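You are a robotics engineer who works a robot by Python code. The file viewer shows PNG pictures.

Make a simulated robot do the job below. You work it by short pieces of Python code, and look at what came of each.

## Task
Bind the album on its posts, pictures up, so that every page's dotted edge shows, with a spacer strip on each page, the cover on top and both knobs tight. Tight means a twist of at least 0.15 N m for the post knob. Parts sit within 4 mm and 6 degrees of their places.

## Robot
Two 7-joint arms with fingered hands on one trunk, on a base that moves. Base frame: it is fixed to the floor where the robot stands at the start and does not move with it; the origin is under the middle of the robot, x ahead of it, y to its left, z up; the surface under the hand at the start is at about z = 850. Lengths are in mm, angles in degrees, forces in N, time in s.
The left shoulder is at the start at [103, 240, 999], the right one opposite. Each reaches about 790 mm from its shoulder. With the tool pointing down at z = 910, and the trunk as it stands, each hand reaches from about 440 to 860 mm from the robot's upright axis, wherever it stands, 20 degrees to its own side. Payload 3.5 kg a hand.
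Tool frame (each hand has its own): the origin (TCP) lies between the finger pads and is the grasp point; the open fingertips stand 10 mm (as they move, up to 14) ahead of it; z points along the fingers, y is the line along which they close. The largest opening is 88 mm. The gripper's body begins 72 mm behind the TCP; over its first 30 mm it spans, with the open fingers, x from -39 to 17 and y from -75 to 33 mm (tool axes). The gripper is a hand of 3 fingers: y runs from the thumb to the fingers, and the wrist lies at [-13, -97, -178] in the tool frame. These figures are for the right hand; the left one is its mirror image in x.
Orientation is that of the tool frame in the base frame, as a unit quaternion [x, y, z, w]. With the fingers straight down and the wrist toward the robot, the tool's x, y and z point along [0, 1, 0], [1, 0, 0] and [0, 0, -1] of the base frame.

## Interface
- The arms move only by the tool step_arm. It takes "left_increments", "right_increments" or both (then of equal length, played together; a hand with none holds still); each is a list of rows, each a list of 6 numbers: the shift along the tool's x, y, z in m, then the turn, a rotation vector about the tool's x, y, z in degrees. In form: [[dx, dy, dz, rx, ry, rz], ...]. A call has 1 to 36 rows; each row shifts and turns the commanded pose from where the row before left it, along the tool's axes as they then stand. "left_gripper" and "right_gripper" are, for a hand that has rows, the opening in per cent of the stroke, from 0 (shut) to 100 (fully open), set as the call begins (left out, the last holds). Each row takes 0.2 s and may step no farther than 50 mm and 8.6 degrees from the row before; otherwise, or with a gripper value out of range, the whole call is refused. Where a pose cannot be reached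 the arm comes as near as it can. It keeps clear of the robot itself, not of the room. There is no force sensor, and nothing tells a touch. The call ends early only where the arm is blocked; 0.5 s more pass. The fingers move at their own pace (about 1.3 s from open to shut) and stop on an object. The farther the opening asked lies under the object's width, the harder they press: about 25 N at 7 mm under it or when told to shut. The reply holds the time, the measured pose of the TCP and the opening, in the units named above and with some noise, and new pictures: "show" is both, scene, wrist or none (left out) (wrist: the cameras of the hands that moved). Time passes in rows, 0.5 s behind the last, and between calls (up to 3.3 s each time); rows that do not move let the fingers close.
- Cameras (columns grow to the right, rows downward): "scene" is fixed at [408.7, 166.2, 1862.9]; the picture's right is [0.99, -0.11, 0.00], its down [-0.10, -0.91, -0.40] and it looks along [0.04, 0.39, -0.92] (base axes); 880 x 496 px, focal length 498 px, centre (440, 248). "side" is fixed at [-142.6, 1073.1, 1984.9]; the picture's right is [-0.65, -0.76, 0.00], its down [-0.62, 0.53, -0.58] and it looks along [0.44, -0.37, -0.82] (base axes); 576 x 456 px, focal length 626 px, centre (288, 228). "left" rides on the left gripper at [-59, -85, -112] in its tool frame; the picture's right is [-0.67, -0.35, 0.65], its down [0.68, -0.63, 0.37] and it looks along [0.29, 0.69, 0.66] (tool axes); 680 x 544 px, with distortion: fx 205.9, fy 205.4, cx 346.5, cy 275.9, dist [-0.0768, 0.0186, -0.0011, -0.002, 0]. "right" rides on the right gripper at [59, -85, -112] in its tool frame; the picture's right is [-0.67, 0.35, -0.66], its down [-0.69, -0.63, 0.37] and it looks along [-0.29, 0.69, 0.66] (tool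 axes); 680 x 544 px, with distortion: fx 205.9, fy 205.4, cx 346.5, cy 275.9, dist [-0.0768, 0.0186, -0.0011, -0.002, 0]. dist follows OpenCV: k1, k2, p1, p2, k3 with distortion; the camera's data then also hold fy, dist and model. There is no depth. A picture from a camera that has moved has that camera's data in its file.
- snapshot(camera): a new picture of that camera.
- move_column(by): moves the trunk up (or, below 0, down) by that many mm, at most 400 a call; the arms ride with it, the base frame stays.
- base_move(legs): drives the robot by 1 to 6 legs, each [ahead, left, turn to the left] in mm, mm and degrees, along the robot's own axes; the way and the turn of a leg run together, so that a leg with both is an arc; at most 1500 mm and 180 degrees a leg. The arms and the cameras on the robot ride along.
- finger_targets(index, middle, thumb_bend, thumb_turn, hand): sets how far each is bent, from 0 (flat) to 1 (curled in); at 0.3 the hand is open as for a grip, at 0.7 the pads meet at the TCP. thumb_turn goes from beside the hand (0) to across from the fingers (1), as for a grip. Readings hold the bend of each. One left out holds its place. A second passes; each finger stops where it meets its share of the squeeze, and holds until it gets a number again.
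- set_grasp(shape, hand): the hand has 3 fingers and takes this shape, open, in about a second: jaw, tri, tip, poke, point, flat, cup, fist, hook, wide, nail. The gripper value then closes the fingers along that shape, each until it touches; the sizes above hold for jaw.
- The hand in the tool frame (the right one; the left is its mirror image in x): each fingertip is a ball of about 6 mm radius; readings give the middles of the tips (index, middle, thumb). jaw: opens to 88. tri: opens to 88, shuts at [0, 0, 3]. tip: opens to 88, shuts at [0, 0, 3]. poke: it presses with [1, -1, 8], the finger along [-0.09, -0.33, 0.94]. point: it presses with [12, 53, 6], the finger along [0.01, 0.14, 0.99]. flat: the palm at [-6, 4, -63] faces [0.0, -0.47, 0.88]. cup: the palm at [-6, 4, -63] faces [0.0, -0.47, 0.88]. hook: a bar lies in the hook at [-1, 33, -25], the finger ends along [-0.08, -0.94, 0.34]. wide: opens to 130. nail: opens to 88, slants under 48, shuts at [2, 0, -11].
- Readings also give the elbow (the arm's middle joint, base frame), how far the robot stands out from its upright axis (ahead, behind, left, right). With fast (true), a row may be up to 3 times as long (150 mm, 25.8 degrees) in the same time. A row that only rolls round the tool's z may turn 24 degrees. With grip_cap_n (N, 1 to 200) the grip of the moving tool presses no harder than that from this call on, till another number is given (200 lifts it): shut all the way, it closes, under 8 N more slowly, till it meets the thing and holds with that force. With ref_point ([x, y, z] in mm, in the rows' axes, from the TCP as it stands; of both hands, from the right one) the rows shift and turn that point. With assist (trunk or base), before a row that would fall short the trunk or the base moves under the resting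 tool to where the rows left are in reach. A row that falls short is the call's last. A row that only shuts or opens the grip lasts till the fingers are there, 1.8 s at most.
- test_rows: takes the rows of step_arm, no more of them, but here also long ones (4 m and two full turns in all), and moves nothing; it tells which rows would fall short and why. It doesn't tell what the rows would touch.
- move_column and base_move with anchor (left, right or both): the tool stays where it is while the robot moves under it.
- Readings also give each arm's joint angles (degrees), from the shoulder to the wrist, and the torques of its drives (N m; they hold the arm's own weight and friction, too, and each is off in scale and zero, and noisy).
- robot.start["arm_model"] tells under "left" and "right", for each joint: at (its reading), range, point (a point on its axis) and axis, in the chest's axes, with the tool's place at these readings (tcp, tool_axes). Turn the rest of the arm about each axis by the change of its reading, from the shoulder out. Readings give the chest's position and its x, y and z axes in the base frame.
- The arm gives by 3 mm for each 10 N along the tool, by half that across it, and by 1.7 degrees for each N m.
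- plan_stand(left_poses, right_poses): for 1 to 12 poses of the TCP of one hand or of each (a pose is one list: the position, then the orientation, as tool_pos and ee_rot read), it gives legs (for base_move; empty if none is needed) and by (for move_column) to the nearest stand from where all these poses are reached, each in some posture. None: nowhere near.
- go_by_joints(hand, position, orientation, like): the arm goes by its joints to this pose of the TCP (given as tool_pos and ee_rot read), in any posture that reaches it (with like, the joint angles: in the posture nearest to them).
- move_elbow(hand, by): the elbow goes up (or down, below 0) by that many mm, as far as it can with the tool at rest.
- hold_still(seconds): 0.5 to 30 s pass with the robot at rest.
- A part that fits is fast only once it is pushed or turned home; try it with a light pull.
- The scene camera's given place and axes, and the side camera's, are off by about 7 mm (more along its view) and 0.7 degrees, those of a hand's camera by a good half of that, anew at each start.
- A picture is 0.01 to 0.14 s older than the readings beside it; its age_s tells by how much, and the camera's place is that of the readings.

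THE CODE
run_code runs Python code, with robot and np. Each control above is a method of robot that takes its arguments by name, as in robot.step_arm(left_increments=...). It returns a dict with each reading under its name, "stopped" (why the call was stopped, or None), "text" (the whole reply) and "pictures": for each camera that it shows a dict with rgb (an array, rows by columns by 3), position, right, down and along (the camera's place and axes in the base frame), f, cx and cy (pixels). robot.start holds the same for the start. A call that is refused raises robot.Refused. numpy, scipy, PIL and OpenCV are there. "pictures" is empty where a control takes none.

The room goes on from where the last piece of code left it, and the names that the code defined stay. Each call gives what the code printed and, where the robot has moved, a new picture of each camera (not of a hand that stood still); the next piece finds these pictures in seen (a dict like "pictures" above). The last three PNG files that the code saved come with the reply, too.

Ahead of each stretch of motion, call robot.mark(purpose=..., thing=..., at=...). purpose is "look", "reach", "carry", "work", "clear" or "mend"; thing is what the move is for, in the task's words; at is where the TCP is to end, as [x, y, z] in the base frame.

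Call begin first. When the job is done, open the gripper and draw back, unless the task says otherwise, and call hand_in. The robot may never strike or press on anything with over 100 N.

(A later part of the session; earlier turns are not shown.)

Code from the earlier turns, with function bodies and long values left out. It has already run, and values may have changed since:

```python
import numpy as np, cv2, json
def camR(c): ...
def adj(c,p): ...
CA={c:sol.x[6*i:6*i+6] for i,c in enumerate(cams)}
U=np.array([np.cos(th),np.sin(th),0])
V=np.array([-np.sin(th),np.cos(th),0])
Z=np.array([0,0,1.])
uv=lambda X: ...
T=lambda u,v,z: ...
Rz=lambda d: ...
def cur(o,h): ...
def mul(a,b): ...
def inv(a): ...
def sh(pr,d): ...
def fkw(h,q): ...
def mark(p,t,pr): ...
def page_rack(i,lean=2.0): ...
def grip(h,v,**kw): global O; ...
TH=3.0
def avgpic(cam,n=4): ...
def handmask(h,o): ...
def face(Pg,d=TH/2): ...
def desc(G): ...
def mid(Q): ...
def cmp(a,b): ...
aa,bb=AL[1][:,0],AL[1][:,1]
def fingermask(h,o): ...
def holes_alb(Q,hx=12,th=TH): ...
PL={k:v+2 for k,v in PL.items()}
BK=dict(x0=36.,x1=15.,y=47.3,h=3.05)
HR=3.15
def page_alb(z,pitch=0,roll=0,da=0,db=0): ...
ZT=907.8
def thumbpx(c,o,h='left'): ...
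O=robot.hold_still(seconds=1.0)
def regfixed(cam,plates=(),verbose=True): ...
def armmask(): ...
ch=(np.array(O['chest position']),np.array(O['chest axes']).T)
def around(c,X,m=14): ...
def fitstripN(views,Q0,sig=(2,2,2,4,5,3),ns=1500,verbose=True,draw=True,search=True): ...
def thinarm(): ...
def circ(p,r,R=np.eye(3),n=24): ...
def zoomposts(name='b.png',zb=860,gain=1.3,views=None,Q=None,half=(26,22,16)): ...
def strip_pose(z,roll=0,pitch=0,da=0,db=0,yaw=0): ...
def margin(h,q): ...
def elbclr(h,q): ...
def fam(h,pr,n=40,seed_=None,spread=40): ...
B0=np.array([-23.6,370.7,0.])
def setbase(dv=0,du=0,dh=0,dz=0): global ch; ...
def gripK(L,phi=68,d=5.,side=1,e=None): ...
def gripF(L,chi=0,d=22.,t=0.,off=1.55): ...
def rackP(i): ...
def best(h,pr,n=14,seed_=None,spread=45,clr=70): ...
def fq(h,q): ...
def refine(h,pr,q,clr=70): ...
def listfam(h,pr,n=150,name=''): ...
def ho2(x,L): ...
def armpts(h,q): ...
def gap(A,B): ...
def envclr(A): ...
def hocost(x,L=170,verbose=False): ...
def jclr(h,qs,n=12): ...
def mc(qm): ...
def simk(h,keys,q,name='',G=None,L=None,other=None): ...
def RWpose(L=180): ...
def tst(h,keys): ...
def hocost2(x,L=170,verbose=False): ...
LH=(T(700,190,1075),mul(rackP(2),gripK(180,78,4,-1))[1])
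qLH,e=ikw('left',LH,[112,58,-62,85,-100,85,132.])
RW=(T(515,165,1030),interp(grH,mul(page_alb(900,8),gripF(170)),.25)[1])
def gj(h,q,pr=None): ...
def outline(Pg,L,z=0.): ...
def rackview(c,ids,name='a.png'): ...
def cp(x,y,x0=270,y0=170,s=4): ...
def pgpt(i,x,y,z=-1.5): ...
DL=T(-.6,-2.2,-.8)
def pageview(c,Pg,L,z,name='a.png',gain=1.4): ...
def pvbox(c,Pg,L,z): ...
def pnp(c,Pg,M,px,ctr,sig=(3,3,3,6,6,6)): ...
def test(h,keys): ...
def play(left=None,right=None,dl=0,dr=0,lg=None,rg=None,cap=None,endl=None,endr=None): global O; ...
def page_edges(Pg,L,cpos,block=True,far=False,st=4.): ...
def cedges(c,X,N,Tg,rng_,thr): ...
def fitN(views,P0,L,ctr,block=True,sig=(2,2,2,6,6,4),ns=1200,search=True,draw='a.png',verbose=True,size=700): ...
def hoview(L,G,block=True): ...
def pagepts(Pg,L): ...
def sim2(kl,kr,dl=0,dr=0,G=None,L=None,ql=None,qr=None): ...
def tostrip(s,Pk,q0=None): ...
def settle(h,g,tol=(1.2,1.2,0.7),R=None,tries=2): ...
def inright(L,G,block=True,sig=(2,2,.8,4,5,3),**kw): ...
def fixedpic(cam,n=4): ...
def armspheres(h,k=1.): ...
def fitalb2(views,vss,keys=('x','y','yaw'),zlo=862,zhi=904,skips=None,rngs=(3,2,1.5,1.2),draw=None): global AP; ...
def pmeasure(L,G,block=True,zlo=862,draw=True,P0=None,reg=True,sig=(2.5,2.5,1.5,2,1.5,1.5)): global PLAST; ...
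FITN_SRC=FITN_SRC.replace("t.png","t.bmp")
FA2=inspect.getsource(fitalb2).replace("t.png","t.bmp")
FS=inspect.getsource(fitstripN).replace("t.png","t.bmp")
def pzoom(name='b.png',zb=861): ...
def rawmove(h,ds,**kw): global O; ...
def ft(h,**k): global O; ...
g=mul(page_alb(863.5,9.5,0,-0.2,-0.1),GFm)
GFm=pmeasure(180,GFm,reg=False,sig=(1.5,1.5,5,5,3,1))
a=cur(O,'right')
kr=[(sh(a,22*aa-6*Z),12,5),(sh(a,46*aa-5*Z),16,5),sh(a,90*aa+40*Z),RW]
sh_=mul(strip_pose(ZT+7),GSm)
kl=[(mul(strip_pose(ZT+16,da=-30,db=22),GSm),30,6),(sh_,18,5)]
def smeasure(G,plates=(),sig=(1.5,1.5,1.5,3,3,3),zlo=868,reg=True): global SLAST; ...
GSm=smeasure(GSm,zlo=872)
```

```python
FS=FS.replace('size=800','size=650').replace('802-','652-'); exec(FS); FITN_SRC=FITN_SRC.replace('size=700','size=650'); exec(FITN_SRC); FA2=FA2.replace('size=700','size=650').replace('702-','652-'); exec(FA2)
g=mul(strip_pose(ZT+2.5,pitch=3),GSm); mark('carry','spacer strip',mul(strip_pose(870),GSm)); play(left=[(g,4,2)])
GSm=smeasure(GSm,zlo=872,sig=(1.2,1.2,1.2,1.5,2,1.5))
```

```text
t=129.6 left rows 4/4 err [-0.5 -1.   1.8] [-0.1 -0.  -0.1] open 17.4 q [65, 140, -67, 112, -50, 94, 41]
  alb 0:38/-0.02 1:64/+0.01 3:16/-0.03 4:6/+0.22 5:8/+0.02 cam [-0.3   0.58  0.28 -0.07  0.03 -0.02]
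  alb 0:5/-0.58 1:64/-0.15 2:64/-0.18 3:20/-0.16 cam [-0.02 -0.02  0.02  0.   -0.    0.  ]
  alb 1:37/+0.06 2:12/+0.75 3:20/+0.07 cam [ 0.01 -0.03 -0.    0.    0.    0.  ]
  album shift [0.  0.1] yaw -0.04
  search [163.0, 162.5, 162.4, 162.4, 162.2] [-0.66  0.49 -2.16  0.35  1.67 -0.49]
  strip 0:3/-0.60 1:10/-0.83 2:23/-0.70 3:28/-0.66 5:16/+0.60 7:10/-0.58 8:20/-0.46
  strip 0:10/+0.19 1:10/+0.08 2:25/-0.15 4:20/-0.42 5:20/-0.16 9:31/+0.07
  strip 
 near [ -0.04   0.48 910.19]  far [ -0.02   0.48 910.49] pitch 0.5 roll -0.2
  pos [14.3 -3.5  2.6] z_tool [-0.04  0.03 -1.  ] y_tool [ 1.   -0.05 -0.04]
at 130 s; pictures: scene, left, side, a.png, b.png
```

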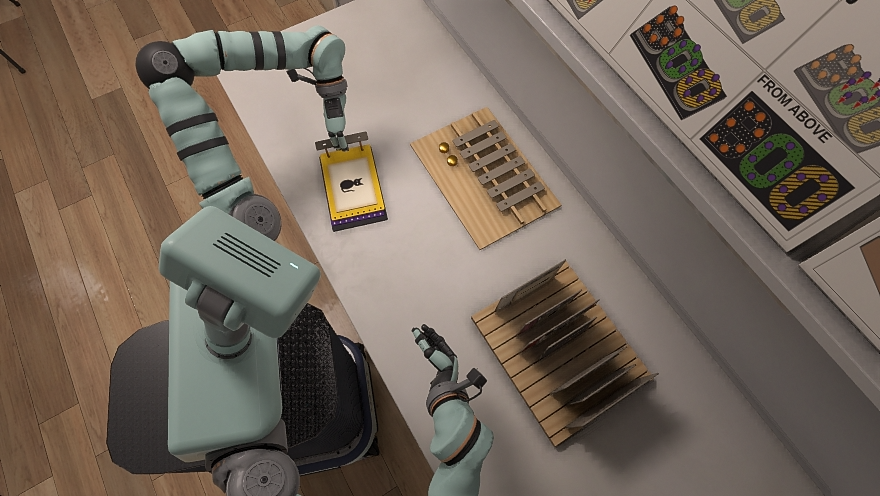

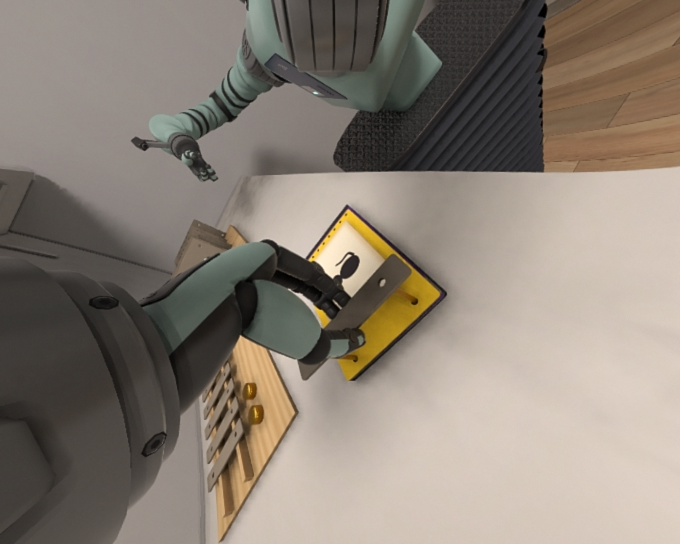

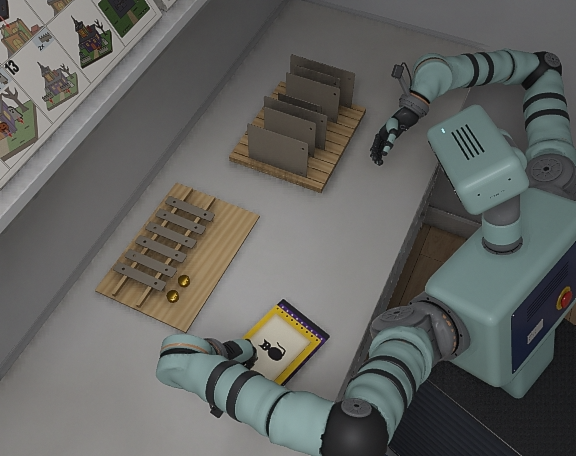

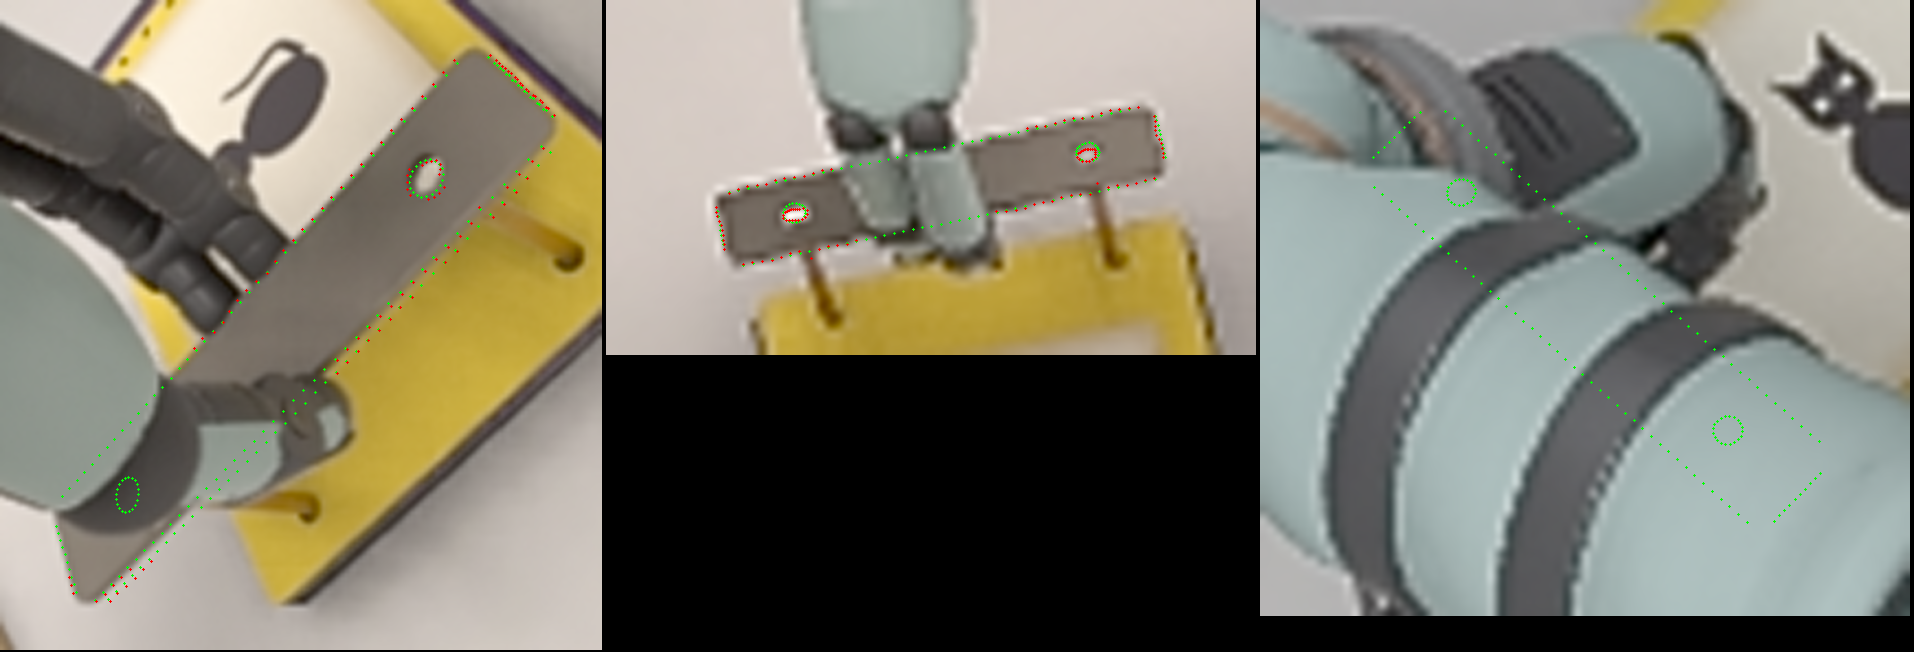

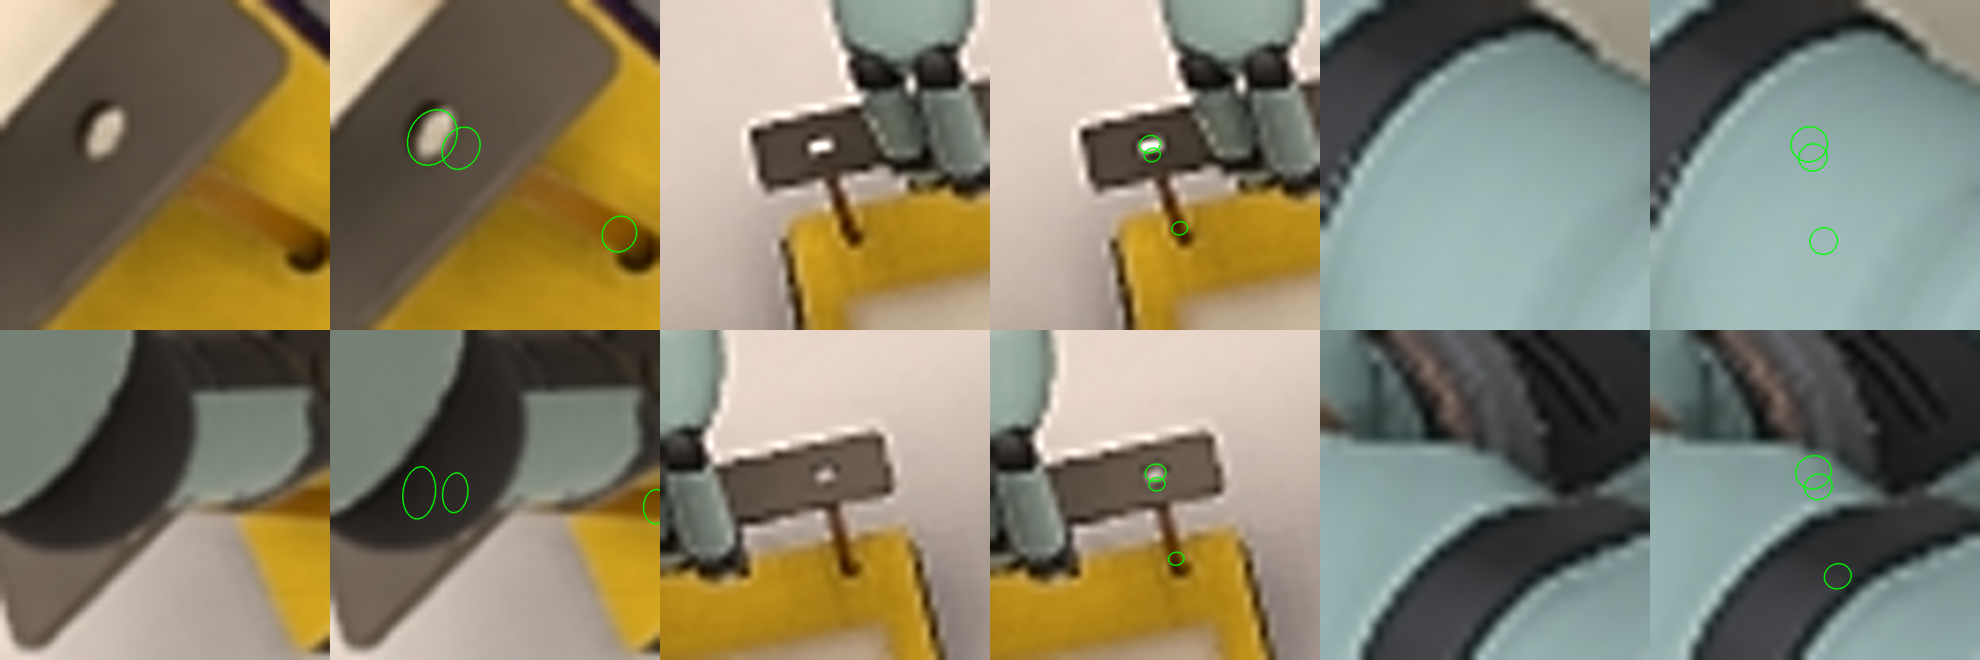

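```python
def rob(r,s=1.5): return np.sign(r)*s*np.sqrt(np.log1p((r/s)**2))
def hole_edges(cp_,hy,zt,zb,r,n=20):
    """outline of what is seen through a hole"""
    M=[];N=[]; c0=np.array([12,hy,zt]); d=(c0-cp_); sft=d[:2]*(zb-zt)/d[2]
    for a in np.linspace(0,2*np.pi,n,endpoint=False):
        e=np.array([np.cos(a),np.sin(a)])
        if np.linalg.norm(r*e+sft)<r-.15: M.append(np.r_[c0[:2]+r*e,zt]);N.append(np.r_[-e,0])
        if np.linalg.norm(r*e-sft)<r-.15: M.append(np.r_[c0[:2]+r*e,zb]);N.append(np.r_[-e,0])
    return M,N
def plate_edges(Pg,cpos,x0,x1,block,far,st,holes=True):
    cp_=Pg[1].T@(np.array(cpos)-Pg[0]); f=np.sign(cp_[2]); M=[];N=[];tag=[]
    def rect(x0,x1,w,zt,zb,t0,m):
        for k,(a,b,nv) in enumerate((((x0+m,w),(x1-m,w),(0,1)),((x0+m,-w),(x1-m,-w),(0,-1)),((x0,-w+m),(x0,w-m),(-1,0)),((x1,-w+m),(x1,w-m),(1,0)))):
            a=np.array(a,float);b=np.array(b,float);nv3=np.r_[nv,0.]; side=(cp_-np.r_[a,0])@nv3>0
            for t in np.linspace(0,1,max(int(np.linalg.norm(b-a)/st)+1,9)):
                p=a+(b-a)*t
                if not(far and side and t0==0): M.append(np.r_[p,zt]);N.append(nv3);tag.append(t0+k)
                if side and t0==0: M.append(np.r_[p,zb]);N.append(nv3);tag.append(6+k)
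    rect(x0,x1,60,f*TH/2,-f*TH/2,0,4.5)
    if holes:
        for j,hy in enumerate((40,-40)): m,n=hole_edges(cp_,hy,f*TH/2,-f*TH/2,HR); M+=m;N+=n;tag+=[4+j]*len(m)
    if block and f>0: rect(BK['x0'],x1-BK['x1'],BK['y'],TH/2+BK['h'],TH/2,10,3)
    M,N,tag=np.array(M),np.array(N),np.array(tag)
    if block and f>0:
        t=(TH/2+BK['h']-M[:,2])/(cp_[2]-M[:,2]); q=M+(cp_-M)*t[:,None]; k=(tag>=10)|~((q[:,0]>BK['x0']-3)&(q[:,0]<x1-BK['x1']+3)&(np.abs(q[:,1])<BK['y']+3)); M,N,tag=M[k],N[k],tag[k]
    return M,N,tag
def page_edges(Pg,L,cpos,block=True,far=False,st=4.):
    return plate_edges(Pg,cpos,1,23,False,far,2.5,not far) if L=='strip' else plate_edges(Pg,cpos,0,L,block,far,st,not far)
a_="""out+=[((((proj(v['c'],Q[0]+v['M']@Q[1].T)-v['e'])*v['n']).sum(1)+np.where(hole,b[1],np.where(v['tag']>=10,b[2],b[0])))*v['w']*np.where(v['tag']>=10,.5,1))[v['ok']]/.3,b/.15]"""
b_="""out+=[rob(((((proj(v['c'],Q[0]+v['M']@Q[1].T)-v['e'])*v['n']).sum(1)+np.where(hole,b[1],np.where(v['tag']>=10,b[2],b[0])))*v['w']*np.where(v['tag']>=10,.4,1))[v['ok']]/.3),b/(.06 if 'dist' in v['c'] else .12)]"""
assert a_ in FITN_SRC
FITN_SRC=FITN_SRC.replace(a_,b_).replace("np.zeros(3*len(Vs))],loss='cauchy',f_scale=1.5)","np.zeros(3*len(Vs))])"); exec(FITN_SRC)
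def smeasure(G,plates=(),sig=(1.2,1.2,1.2,2,2.5,2),zlo=868,search=True,fresh=True):
    global SLAST
    tp=cur(O,'left'); Q0=mul(tp,inv(G)); cL=adj(avgpic('left',4),CA['left']); plS=[(Q0,-1,25,61)]+list(plates)
    sF=armspheres('left')+armspheres('right'); vs=[(cL,handmask('left',O)+fingermask('left',O),plS)]+[(fixedpic(k),sF,plS) for k in('scene','side')]
    cs_=fitalb2(vs,[(1.2,1.2,.5,.12,.12,.12)]+[(.1,.1,.1,.001,.001,.001)]*2,zlo=zlo,skips=[(),(4,5,6,7),(4,5,6,7)])
    D=mul((cs_[0]['position'],camR(cs_[0])),inv((cL['position'],camR(cL))))
    views=[(cs_[0],[(mul(D,(p,np.eye(3)))[0],r) for p,r in thumbpx(None,O)],1.)]+[(c,thinarm(),1.) for c in cs_[1:]]
    Q=face(fitN(views,mid(mul(D,Q0)),'strip',(12,0,0),False,sig=sig,search=search,ns=600)); h,pi,ro=holes_alb(Q); Gn=mul(inv(Q),mul(D,tp))
    print(' near',h[0].round(2),' far',h[1].round(2),f'pitch {pi:.1f} roll {ro:.1f}'); print(' ',desc(Gn)); SLAST=dict(Q=Q,h=h,views=views,D=D,G=Gn)
    zoomposts('b.png',zlo-4,1.2,views,Q); return Gn
def sgoal(P_): return mul(inv(SLAST['D']),mul(P_,SLAST['G']))
G0=(np.array([13.2,-2.3,1.1]),GSm[1]); GSm=smeasure(G0,zlo=872)
```

```text
alb 0:38/-0.02 1:47/+0.02 3:16/-0.04 4:7/+0.93 5:8/+0.05 cam [-0.42  0.63  0.22 -0.06  0.06 -0.03]
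  alb 0:6/-0.39 1:64/-0.15 2:64/-0.19 3:20/-0.16 cam [-0.03 -0.02  0.02  0.   -0.   -0.  ]
  alb 1:37/+0.07 2:14/+0.71 3:20/+0.07 cam [ 0.   -0.04 -0.    0.    0.    0.  ]
  album shift [-0.   -0.03] yaw 0.01
  search [134, 134, 133, 133, 133] [-1.1 -1.  -0.3  0.1 -0.8  0.3]
  page 0:1/+0.45 1:9/-0.04 2:23/+0.15 3:29/-0.00 5:11/+0.02 7:9/+0.14 8:26/+0.03
  page 1:9/-0.23 2:24/+0.04 6:9/-0.66 9:31/+0.12
 near [  0.32  -1.53 911.03]  far [  0.25  -1.53 911.24] pitch -3.1 roll -0.1
  pos [13.4 -0.7  1.6] z_tool [ 0.02  0.03 -1.  ] y_tool [ 1.   -0.05  0.02]
at 130 s; pictures: a.png, b.png
```

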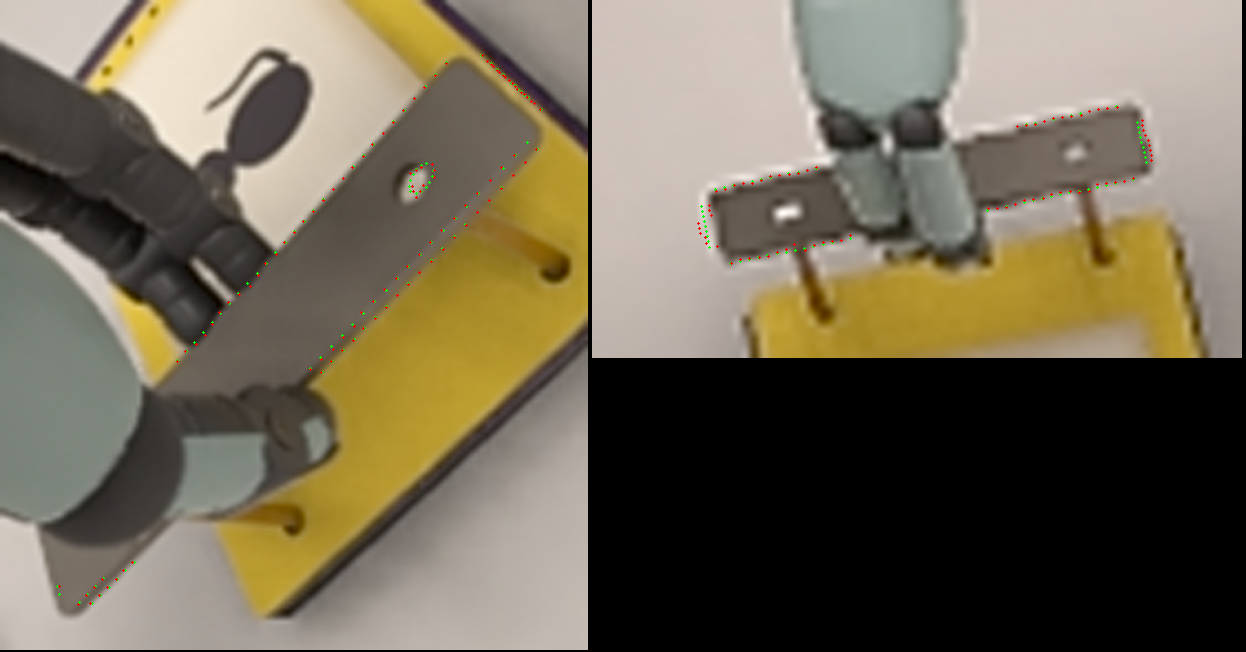

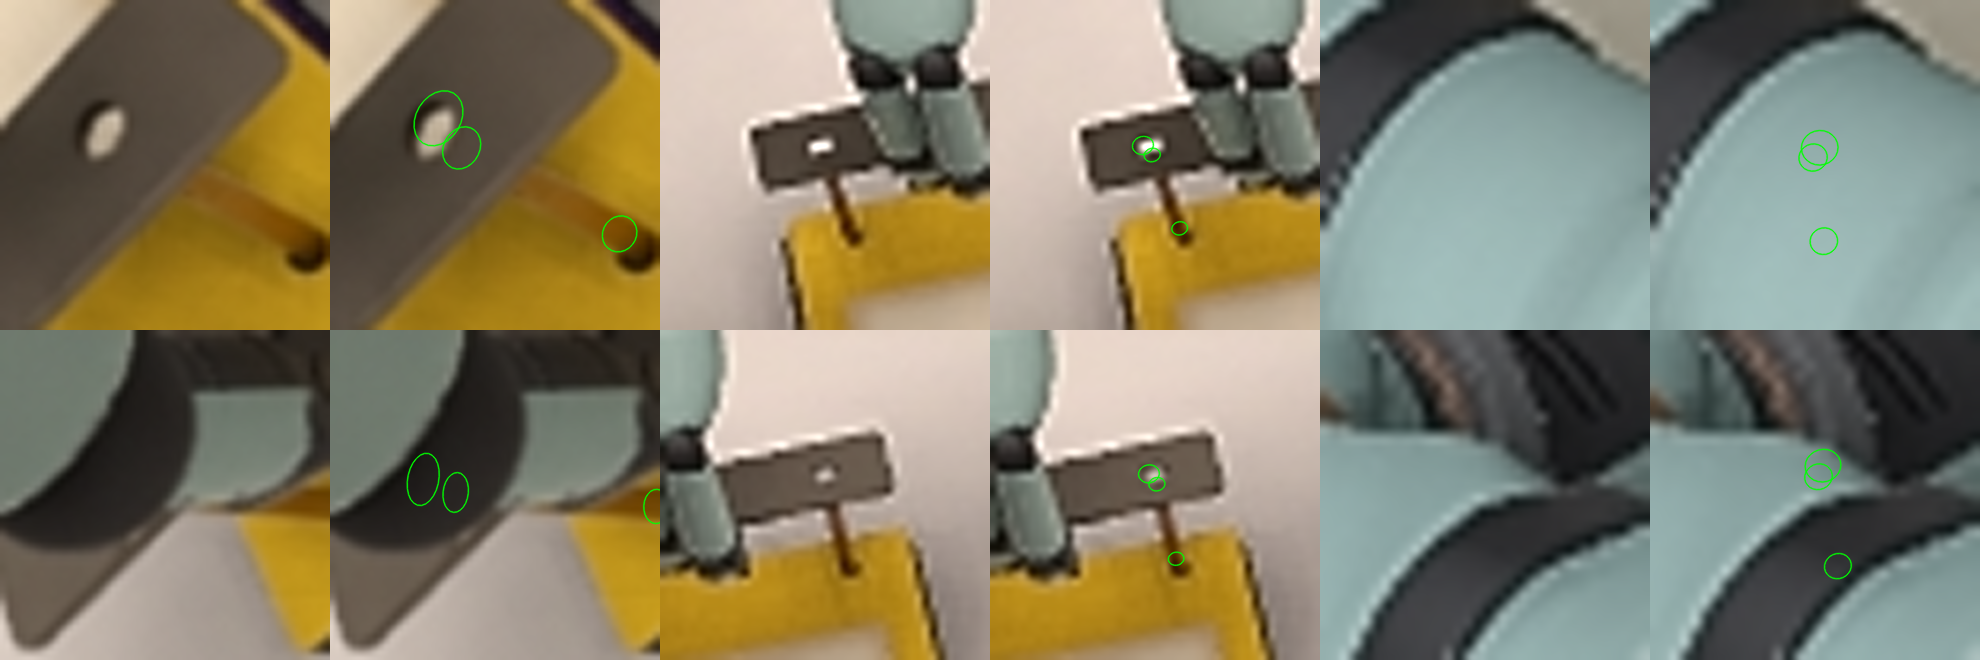

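```python
def page_edges(Pg,L,cpos,block=True,far=False,st=4.):
    return plate_edges(Pg,cpos,1,23,False,far,2.5) if L=='strip' else plate_edges(Pg,cpos,0,L,block,far,st)
FITN_SRC=FITN_SRC.replace("s_+=(s/(s+k)).sum()","s_+=(s/(s+k)*np.where((v['tag']==4)|(v['tag']==5),2.5,1)).sum()").replace("for j in np.argsort(-sc_)[:5]:","for j in np.argsort(-sc_)[:8]:").replace("for t in top],x","for t in top[:5]],x"); exec(FITN_SRC)
GSm=smeasure(G0,zlo=872)
```

```text
alb 0:38/-0.02 1:47/+0.01 3:16/-0.04 4:7/+0.70 5:8/-0.01 cam [-0.36  0.59  0.27 -0.06  0.04 -0.03]
  alb 0:5/-0.12 1:64/-0.15 2:64/-0.18 3:20/-0.15 cam [-0.03 -0.02  0.02  0.   -0.    0.  ]
  alb 1:37/+0.07 2:13/+0.76 3:20/+0.07 cam [ 0.01 -0.04 -0.    0.    0.    0.  ]
  album shift [0.02 0.02] yaw -0.01
  search [198, 198, 198, 198, 198] [-0.7  0.1 -0.8 -0.7  3.2  0. ]
  page 0:2/+0.07 1:9/-0.14 2:21/+0.05 3:29/+0.02 5:14/+0.10 7:9/-0.00 8:26/-0.03
  page 0:9/-0.03 1:9/+0.32 2:24/+0.11 4:14/-0.11 5:16/-0.03 9:31/+0.14
 near [  0.29   0.03 911.12]  far [  0.24   0.03 911.29] pitch -3.3 roll -0.1
  pos [13.5 -2.3  1.5] z_tool [ 0.03  0.04 -1.  ] y_tool [ 1.   -0.05  0.03]
at 130 s; pictures: a.png, b.png
```

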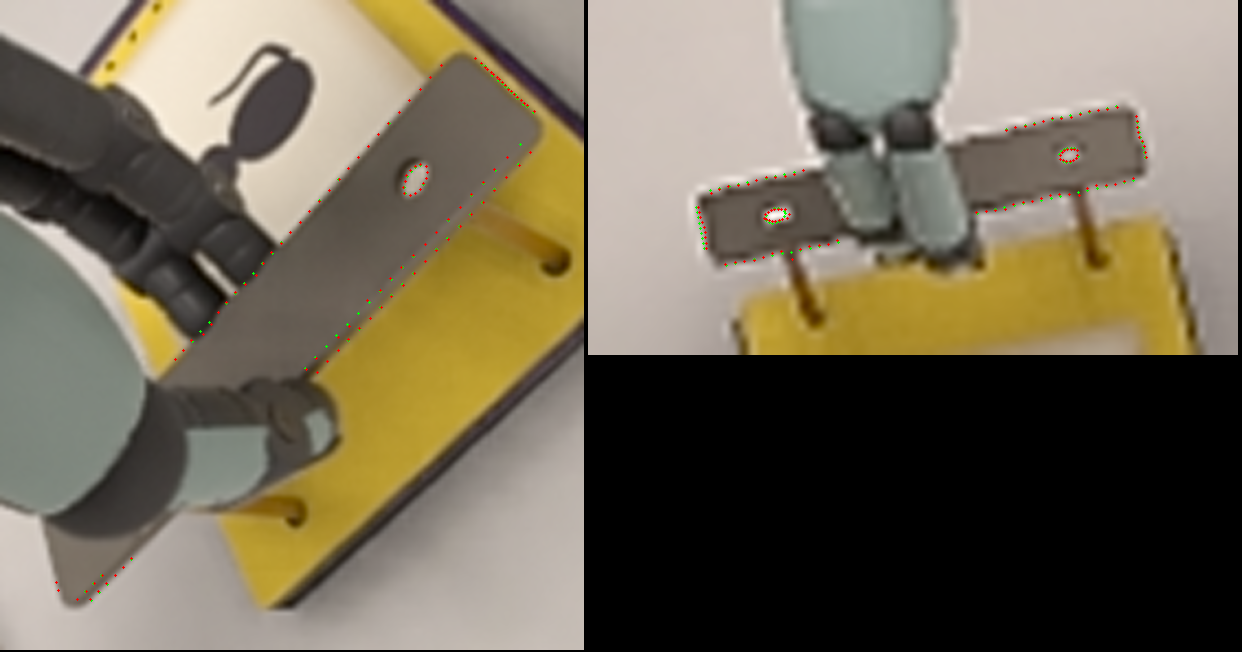

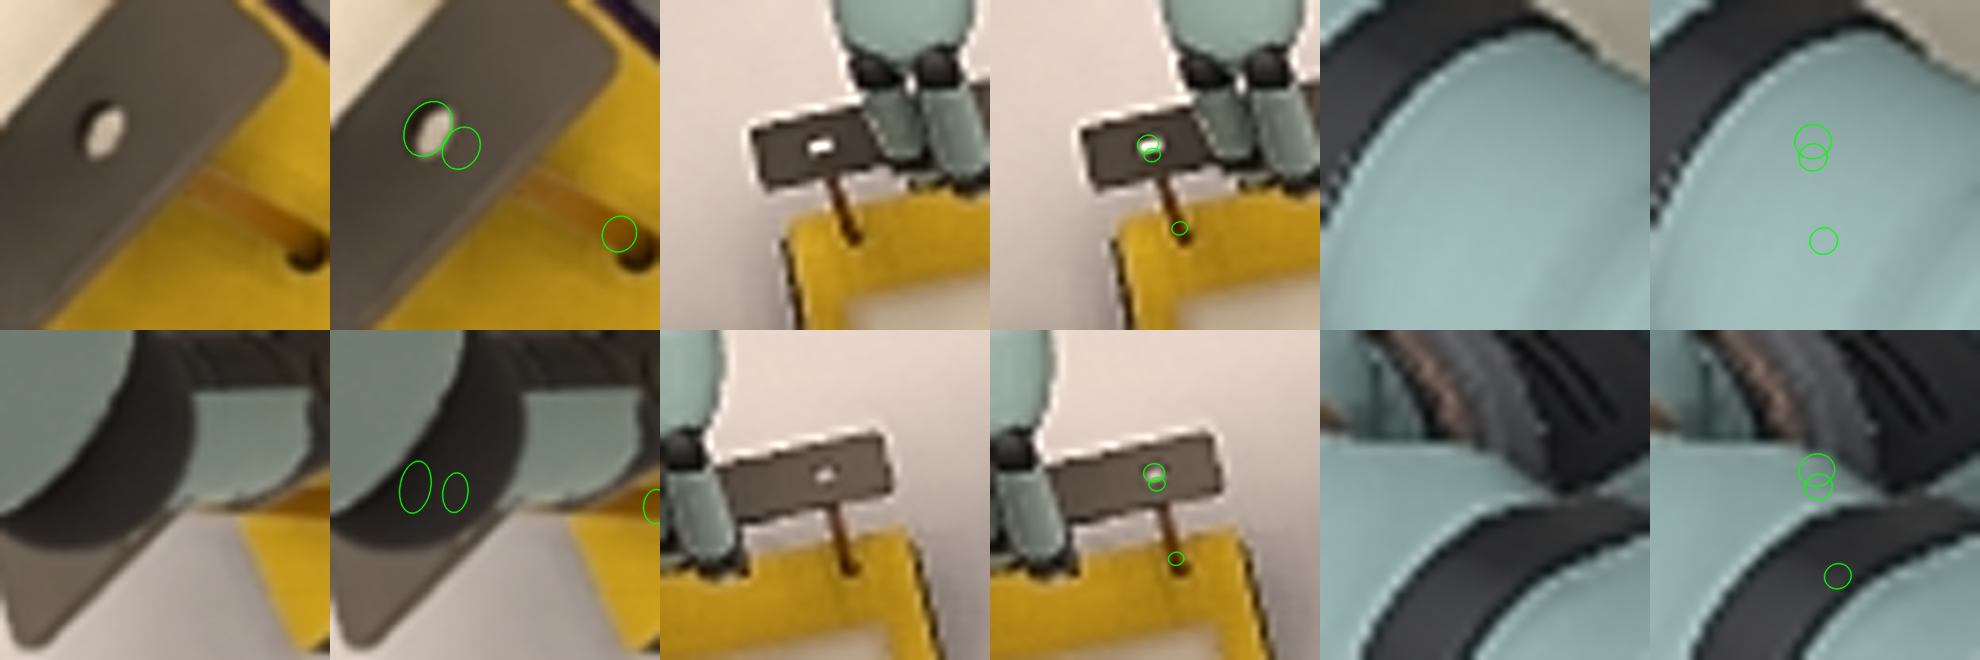

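```python
rawmove('left',[-1.5*Z-.2*aa,-2.5*Z,-3*Z,-4*Z])
GSm=smeasure(GSm,zlo=872,sig=(1.2,1.2,2,4,3,2))
```

```text
t=130.7 None moved [ -1.1   0.7 -12.4]
  alb 0:38/-0.01 1:64/-0.00 3:16/-0.06 4:2/+0.62 5:1/+0.99 cam [-0.39  0.73  0.41 -0.03  0.13  0.02]
  alb 0:10/+0.36 1:64/-0.13 2:64/-0.21 3:20/-0.10 cam [-0.06 -0.03  0.01  0.   -0.   -0.  ]
  alb 1:38/+0.10 2:19/+0.76 3:20/+0.11 cam [-0.   -0.08 -0.    0.   -0.    0.  ]
  album shift [ 0.1  -0.16] yaw 0.07
  search [152, 152, 152, 151, 150] [ 0.1 -1.5  1.5  0.7  0.3  1.1]
  page 0:2/+0.29 1:9/-0.16 2:21/+0.09 3:30/+0.03 5:8/+0.33 7:9/+0.06 8:23/-0.10
  page 1:9/+0.80 2:23/+0.10 4:14/+0.21 5:16/-0.20 6:9/-0.65 9:31/+0.12
 near [  0.16  -1.13 900.39]  far [ -0.5   -1.13 900.45] pitch -3.4 roll -0.0
  pos [12.8 -0.4 -0.3] z_tool [ 0.03  0.04 -1.  ] y_tool [ 1.   -0.06  0.03]
at 131 s; pictures: scene, left, side, a.png, b.png
```

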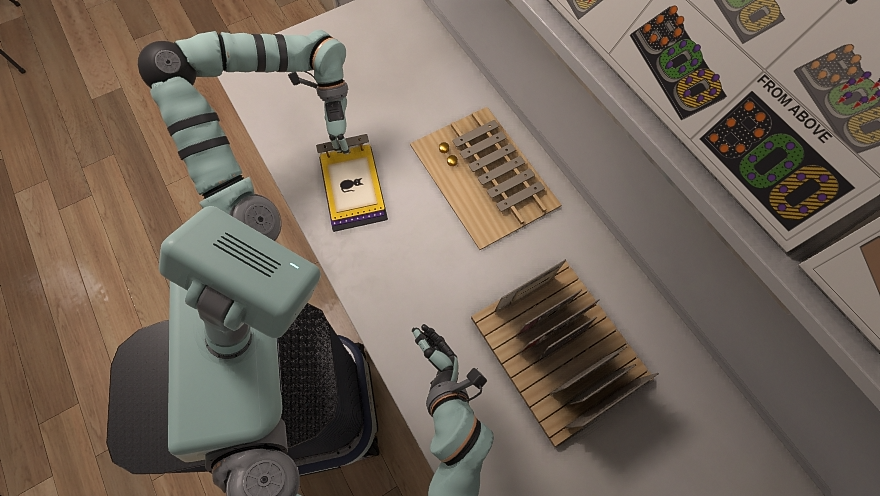

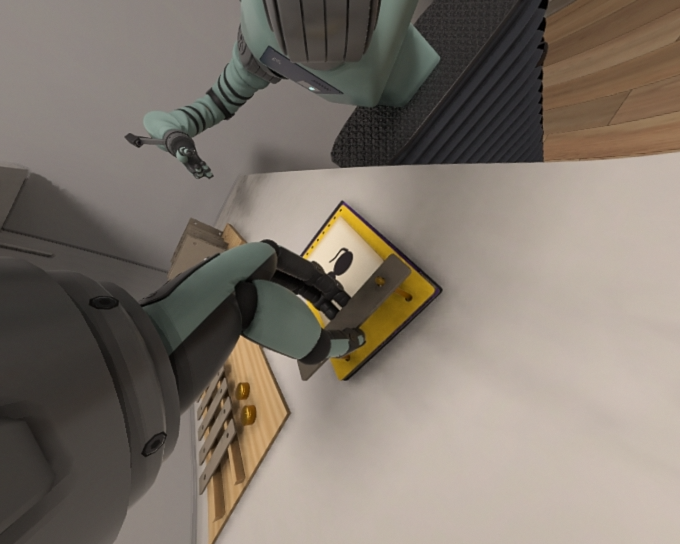

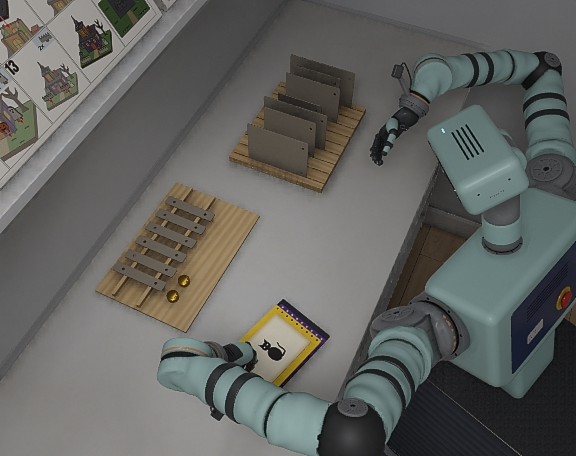

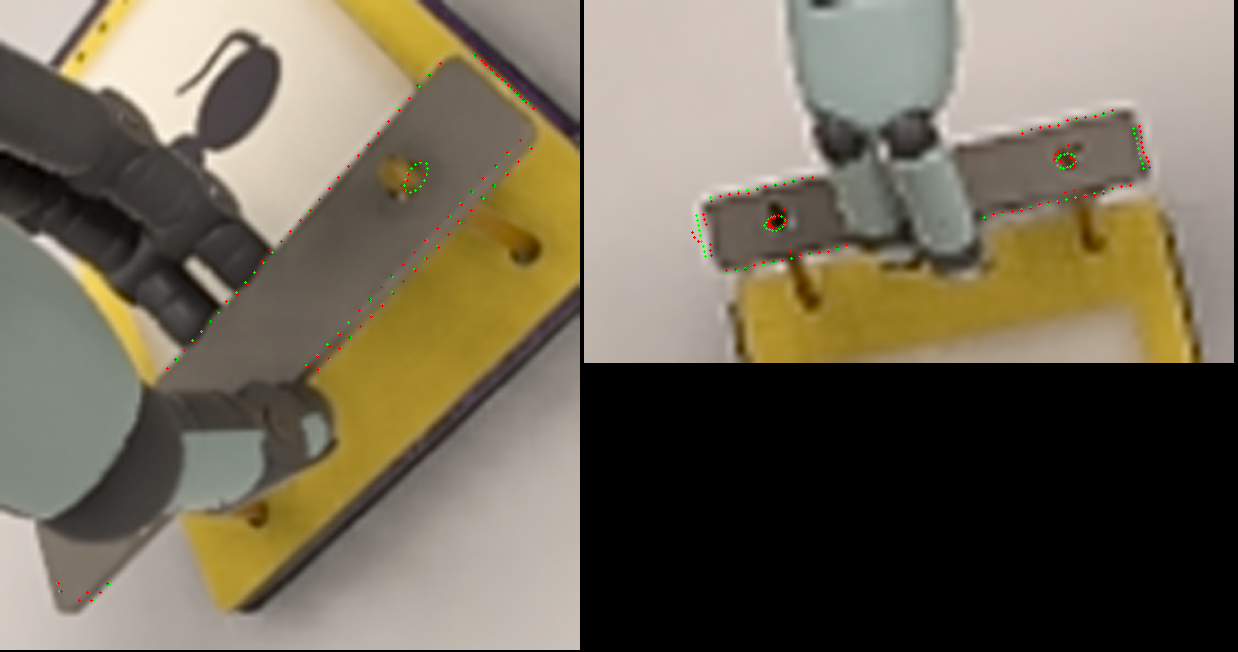

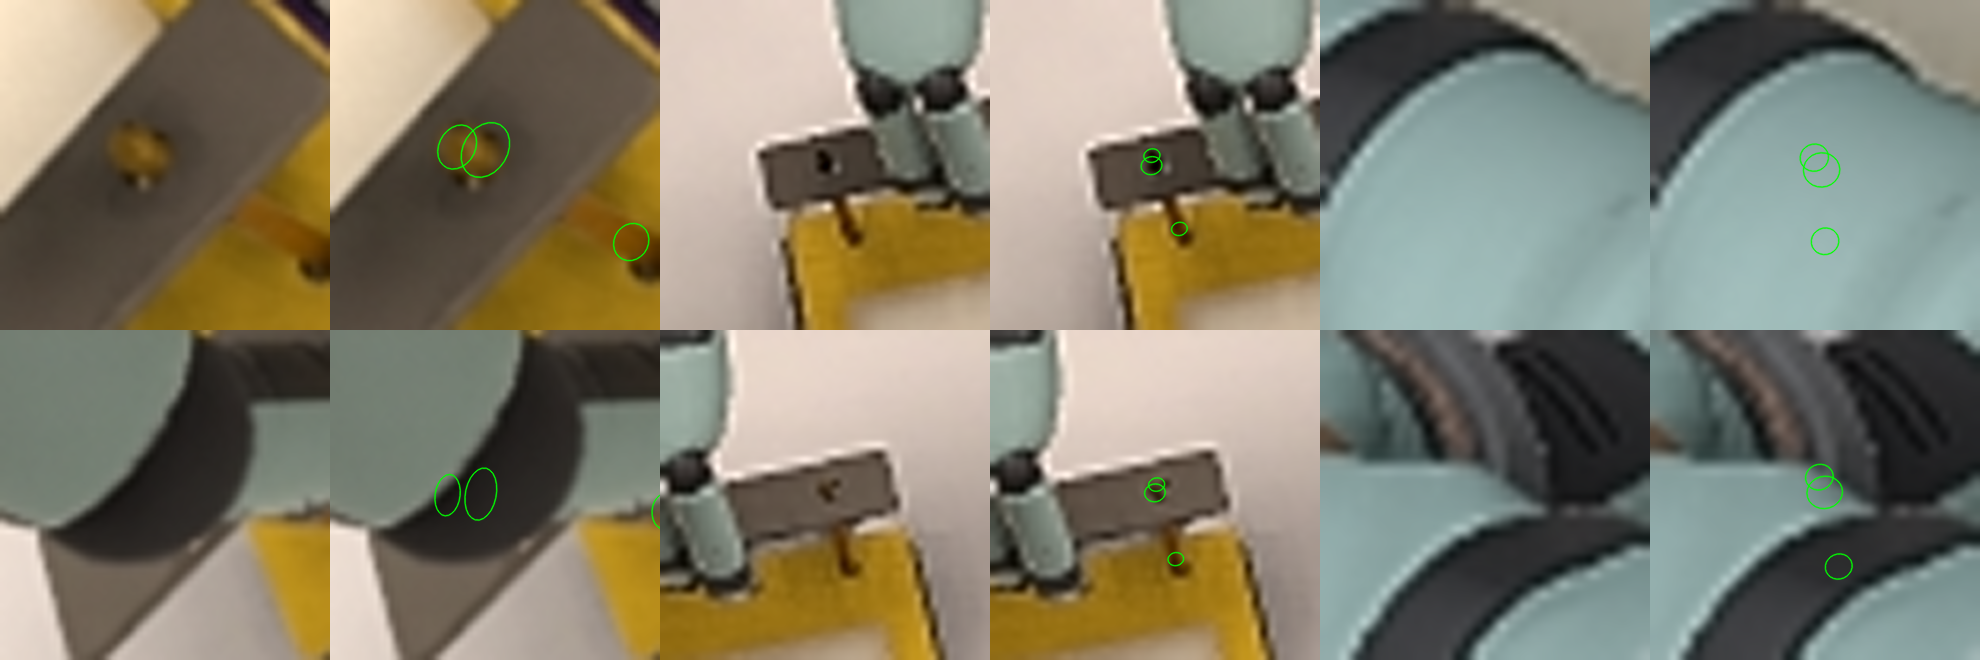

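```python
a=cur(O,'left'); play(left=[(sh(a,-27.5*Z+0.6*aa-0.4*bb),9,3)])
up=sh(cur(O,'left'),120*Z+35*U-45*V); mark('clear','spacer strip',up)
grip('left',32); a=cur(O,'left'); play(left=[(sh(a,52*Z),22,5),up])
q0=np.array(O['left_joint angles']); m,zs=jclr('left',[q0,qLH],8); print(m,zs.round().tolist(),min(gap(armpts('left',q0+(qLH-q0)*t),armpts('right',np.array(O['right_joint angles']))) for t in np.linspace(0,1,10)))
```

```text
t=132.1 left rows 5/5 err [-1.5  1.1  0.8] [0. 0. 0.] open 16.9 q [64, 138, -72, 114, -48, 86, 41]
t=133.4 None [589.32 662.07 877.  ] open 27.7 [[-5.7, 20.9, 2.8], [9.5, 19.4, 4.0], [1.5, -21.1, 2.3]] [0.57, 0.57, 0.58, 1.0]
t=135.2 left rows 6/6 err [ 1.  -1.9  0.8] [0.1 0.  0. ] open 28.0 q [63, 134, -46, 103, -54, 106, 53]
88.11087887596936 [[621.0, 617.0, 999.0], [655.0, 594.0, 983.0], [688.0, 554.0, 974.0], [717.0, 499.0, 976.0], [736.0, 430.0, 988.0], [742.0, 353.0, 1011.0], [730.0, 272.0, 1041.0], [700.0, 190.0, 1075.0]] 153.09423509311702
at 135 s; pictures: scene, left, side
```

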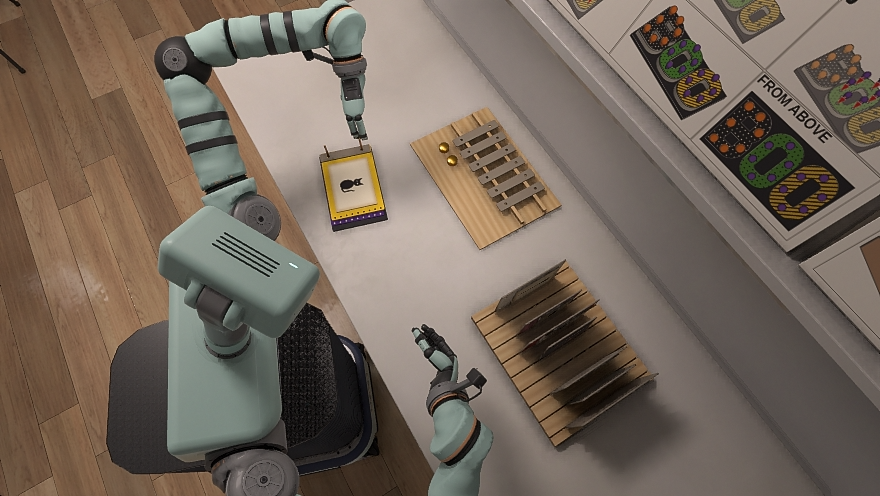

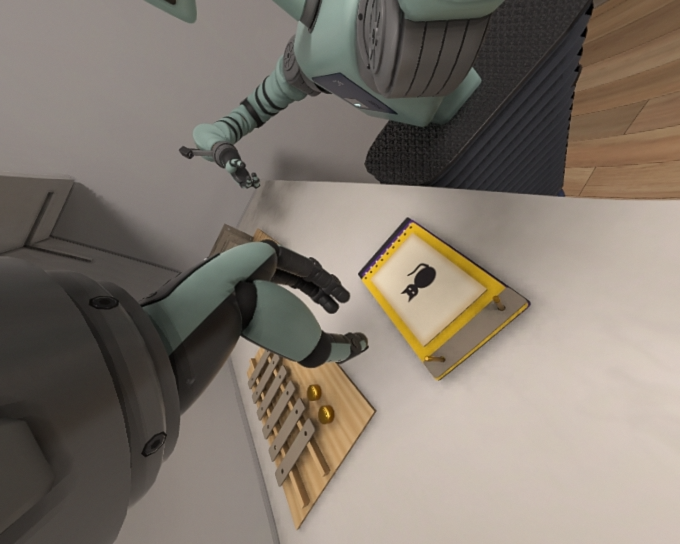

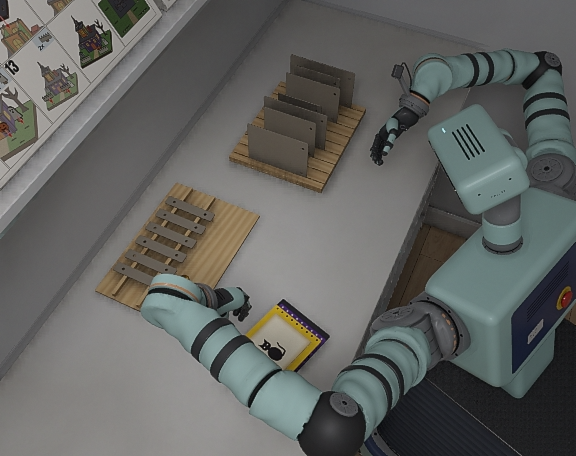

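```python
def upch():
    global ch
    R=np.array(O['chest axes'],float).T; u_,s_,vt=np.linalg.svd(R); ch=(np.array(O['chest position'],float),u_@vt)
def stand(dv,du=0,**kw):
    global O
    x,y,hd=O['robot x, y, heading']; d=Rz(-hd)@(B0+dv*V+du*U-np.array([x,y,0])); O=robot.base_move(legs=[[float(d[0]),float(d[1]),float(5.0-hd)]],**kw); upch()
    x,y,hd=O['robot x, y, heading']; print(f't={O["t"]}',O['stopped'],'base',uv(np.array([x,y,0])-B0).round(1),hd,'fk check',[cmp(cur(O,h),fkw(h,O[h+'_joint angles'])[0])[0].round(0).tolist() for h in('left','right')])
chs=ch; upch(); print(cmp(chs,ch))
i=9; L=PL[i]; GK=gripK(L,74,3.3,-1); gK=sh(mul(rackP(i),GK),DL); mark('reach','page (third longest)',gK)
gj('left',qLH,LH); stand(-125)
test('left',[sh(gK,60*Z-15*U+10*V),sh(gK,24*Z-2*U),gK,sh(gK,30*Z),sh(gK,140*Z-45*U)])
```

```text
(array([ 0.35, -1.46,  0.75]), array([ 0.05, -0.04,  0.02]))
t=138.3 None left [122.5, 56.3, -60.8, 86.1, -102.9, 90.3, 142.5] [ 700.1  190.7 1073.7] elb [ 617.  543. 1130.]
t=139.9 None base [  -0.2 -128.4    0. ] 4.9 fk check [[-5.0, -1.0, -4.0], [-3.0, -3.0, 1.0]]
left every row is in reach
at 140 s; pictures: scene, right, left, side
```

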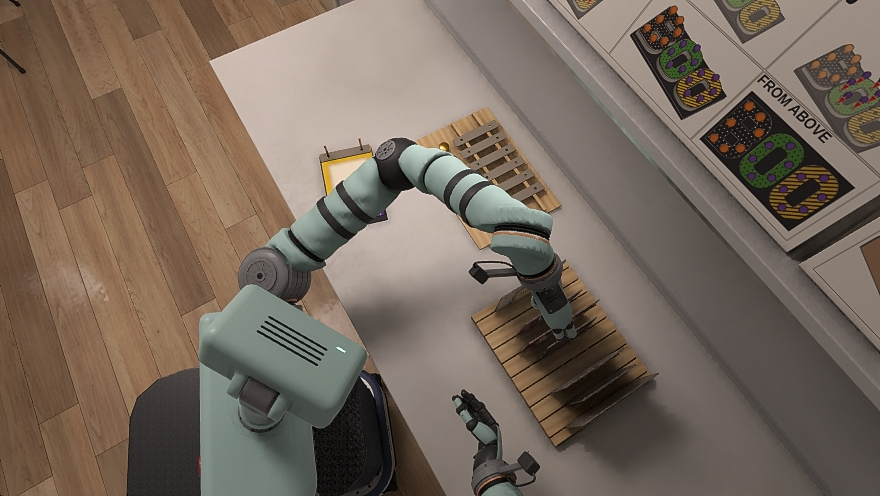

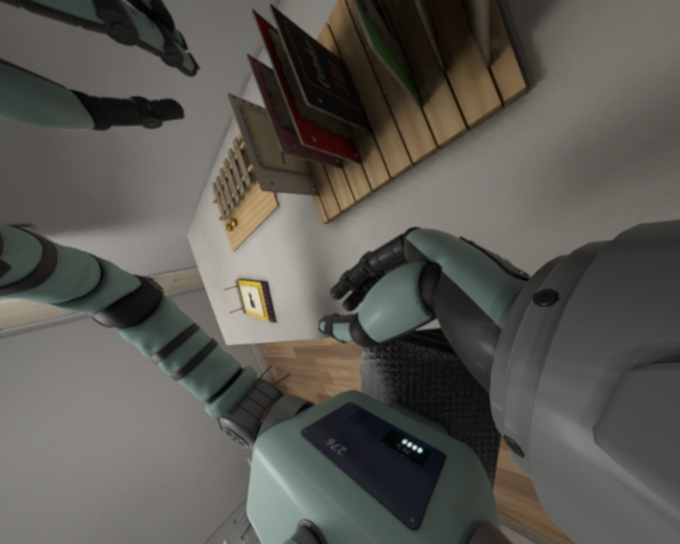

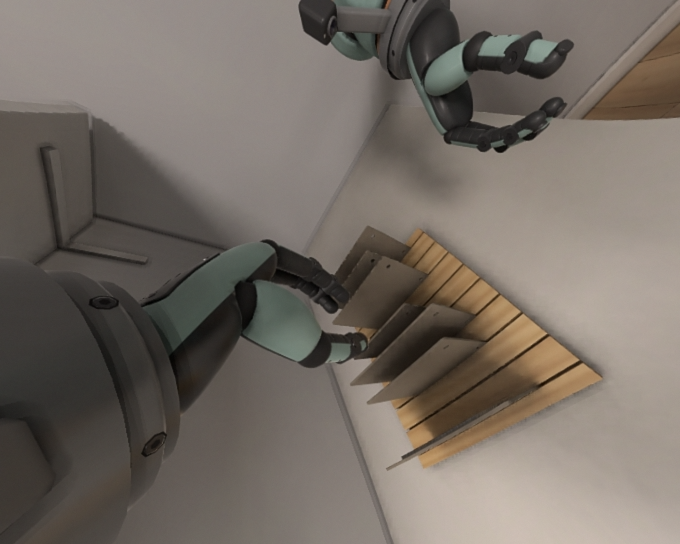

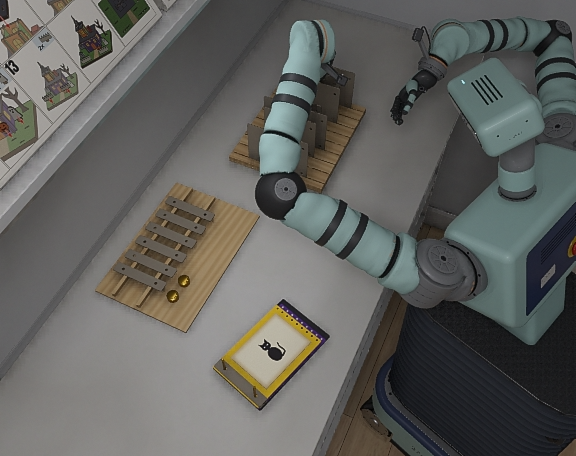

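```python
INRACK=[1,3,4,5,7,8,9]
def rackfit(i,D0=None):
    L=PL[i]; c=adj(avgpic('left',4),CA['left']); P0=sh(page_rack(i),DL if D0 is None else D0)
    pls=[(face(sh(page_rack(j),DL)),0,PL[j],60) for j in INRACK if j<i]+[((T(600,200,862),np.stack([U,V,Z],1)),0,300,400)]
    P_=fitN([(c,handmask('left',O),1.,pls)],P0,L,(L/2,60,0),i!=5,sig=(2,1.5,2.5,1.2,.5,.3),ns=600,size=900)
    top=P_[0]+P_[1]@np.array([L/2+5,60,0]); t0=page_rack(i); t0=t0[0]+t0[1]@np.array([L/2+5,60,0]); print(' top',uv(top).round(1),'vs map',uv(top-t0).round(1),'lean',np.degrees(np.arcsin(-P_[1][:,1]@V)).round(1)); return top-t0
play(left=[sh(gK,62*Z-15*U+14*V),(sh(gK,24*Z-2*U),25,7)],lg=19,cap=200)
d9=rackfit(9)
```

```text
t=141.7 left rows 7/7 err [-1.3  1.2 -0.8] [ 0.1 -0.2  0.1] open 16.8 q [123, 22, -66, 43, -108, 78, 132]
  search [72, 72, 72, 72, 72] [ 1.5  0.2  0.5 -0.7 -0.1  0. ]
  page 0:20/-0.13 2:26/-0.09 3:12/-0.03 4:9/+0.24 6:24/+0.14 8:26/+0.12
 top [ 758.9 -104.8  975.9] vs map [ 1.  -2.   0.4] lean 1.9
at 142 s; pictures: scene, left, side, a.png
```

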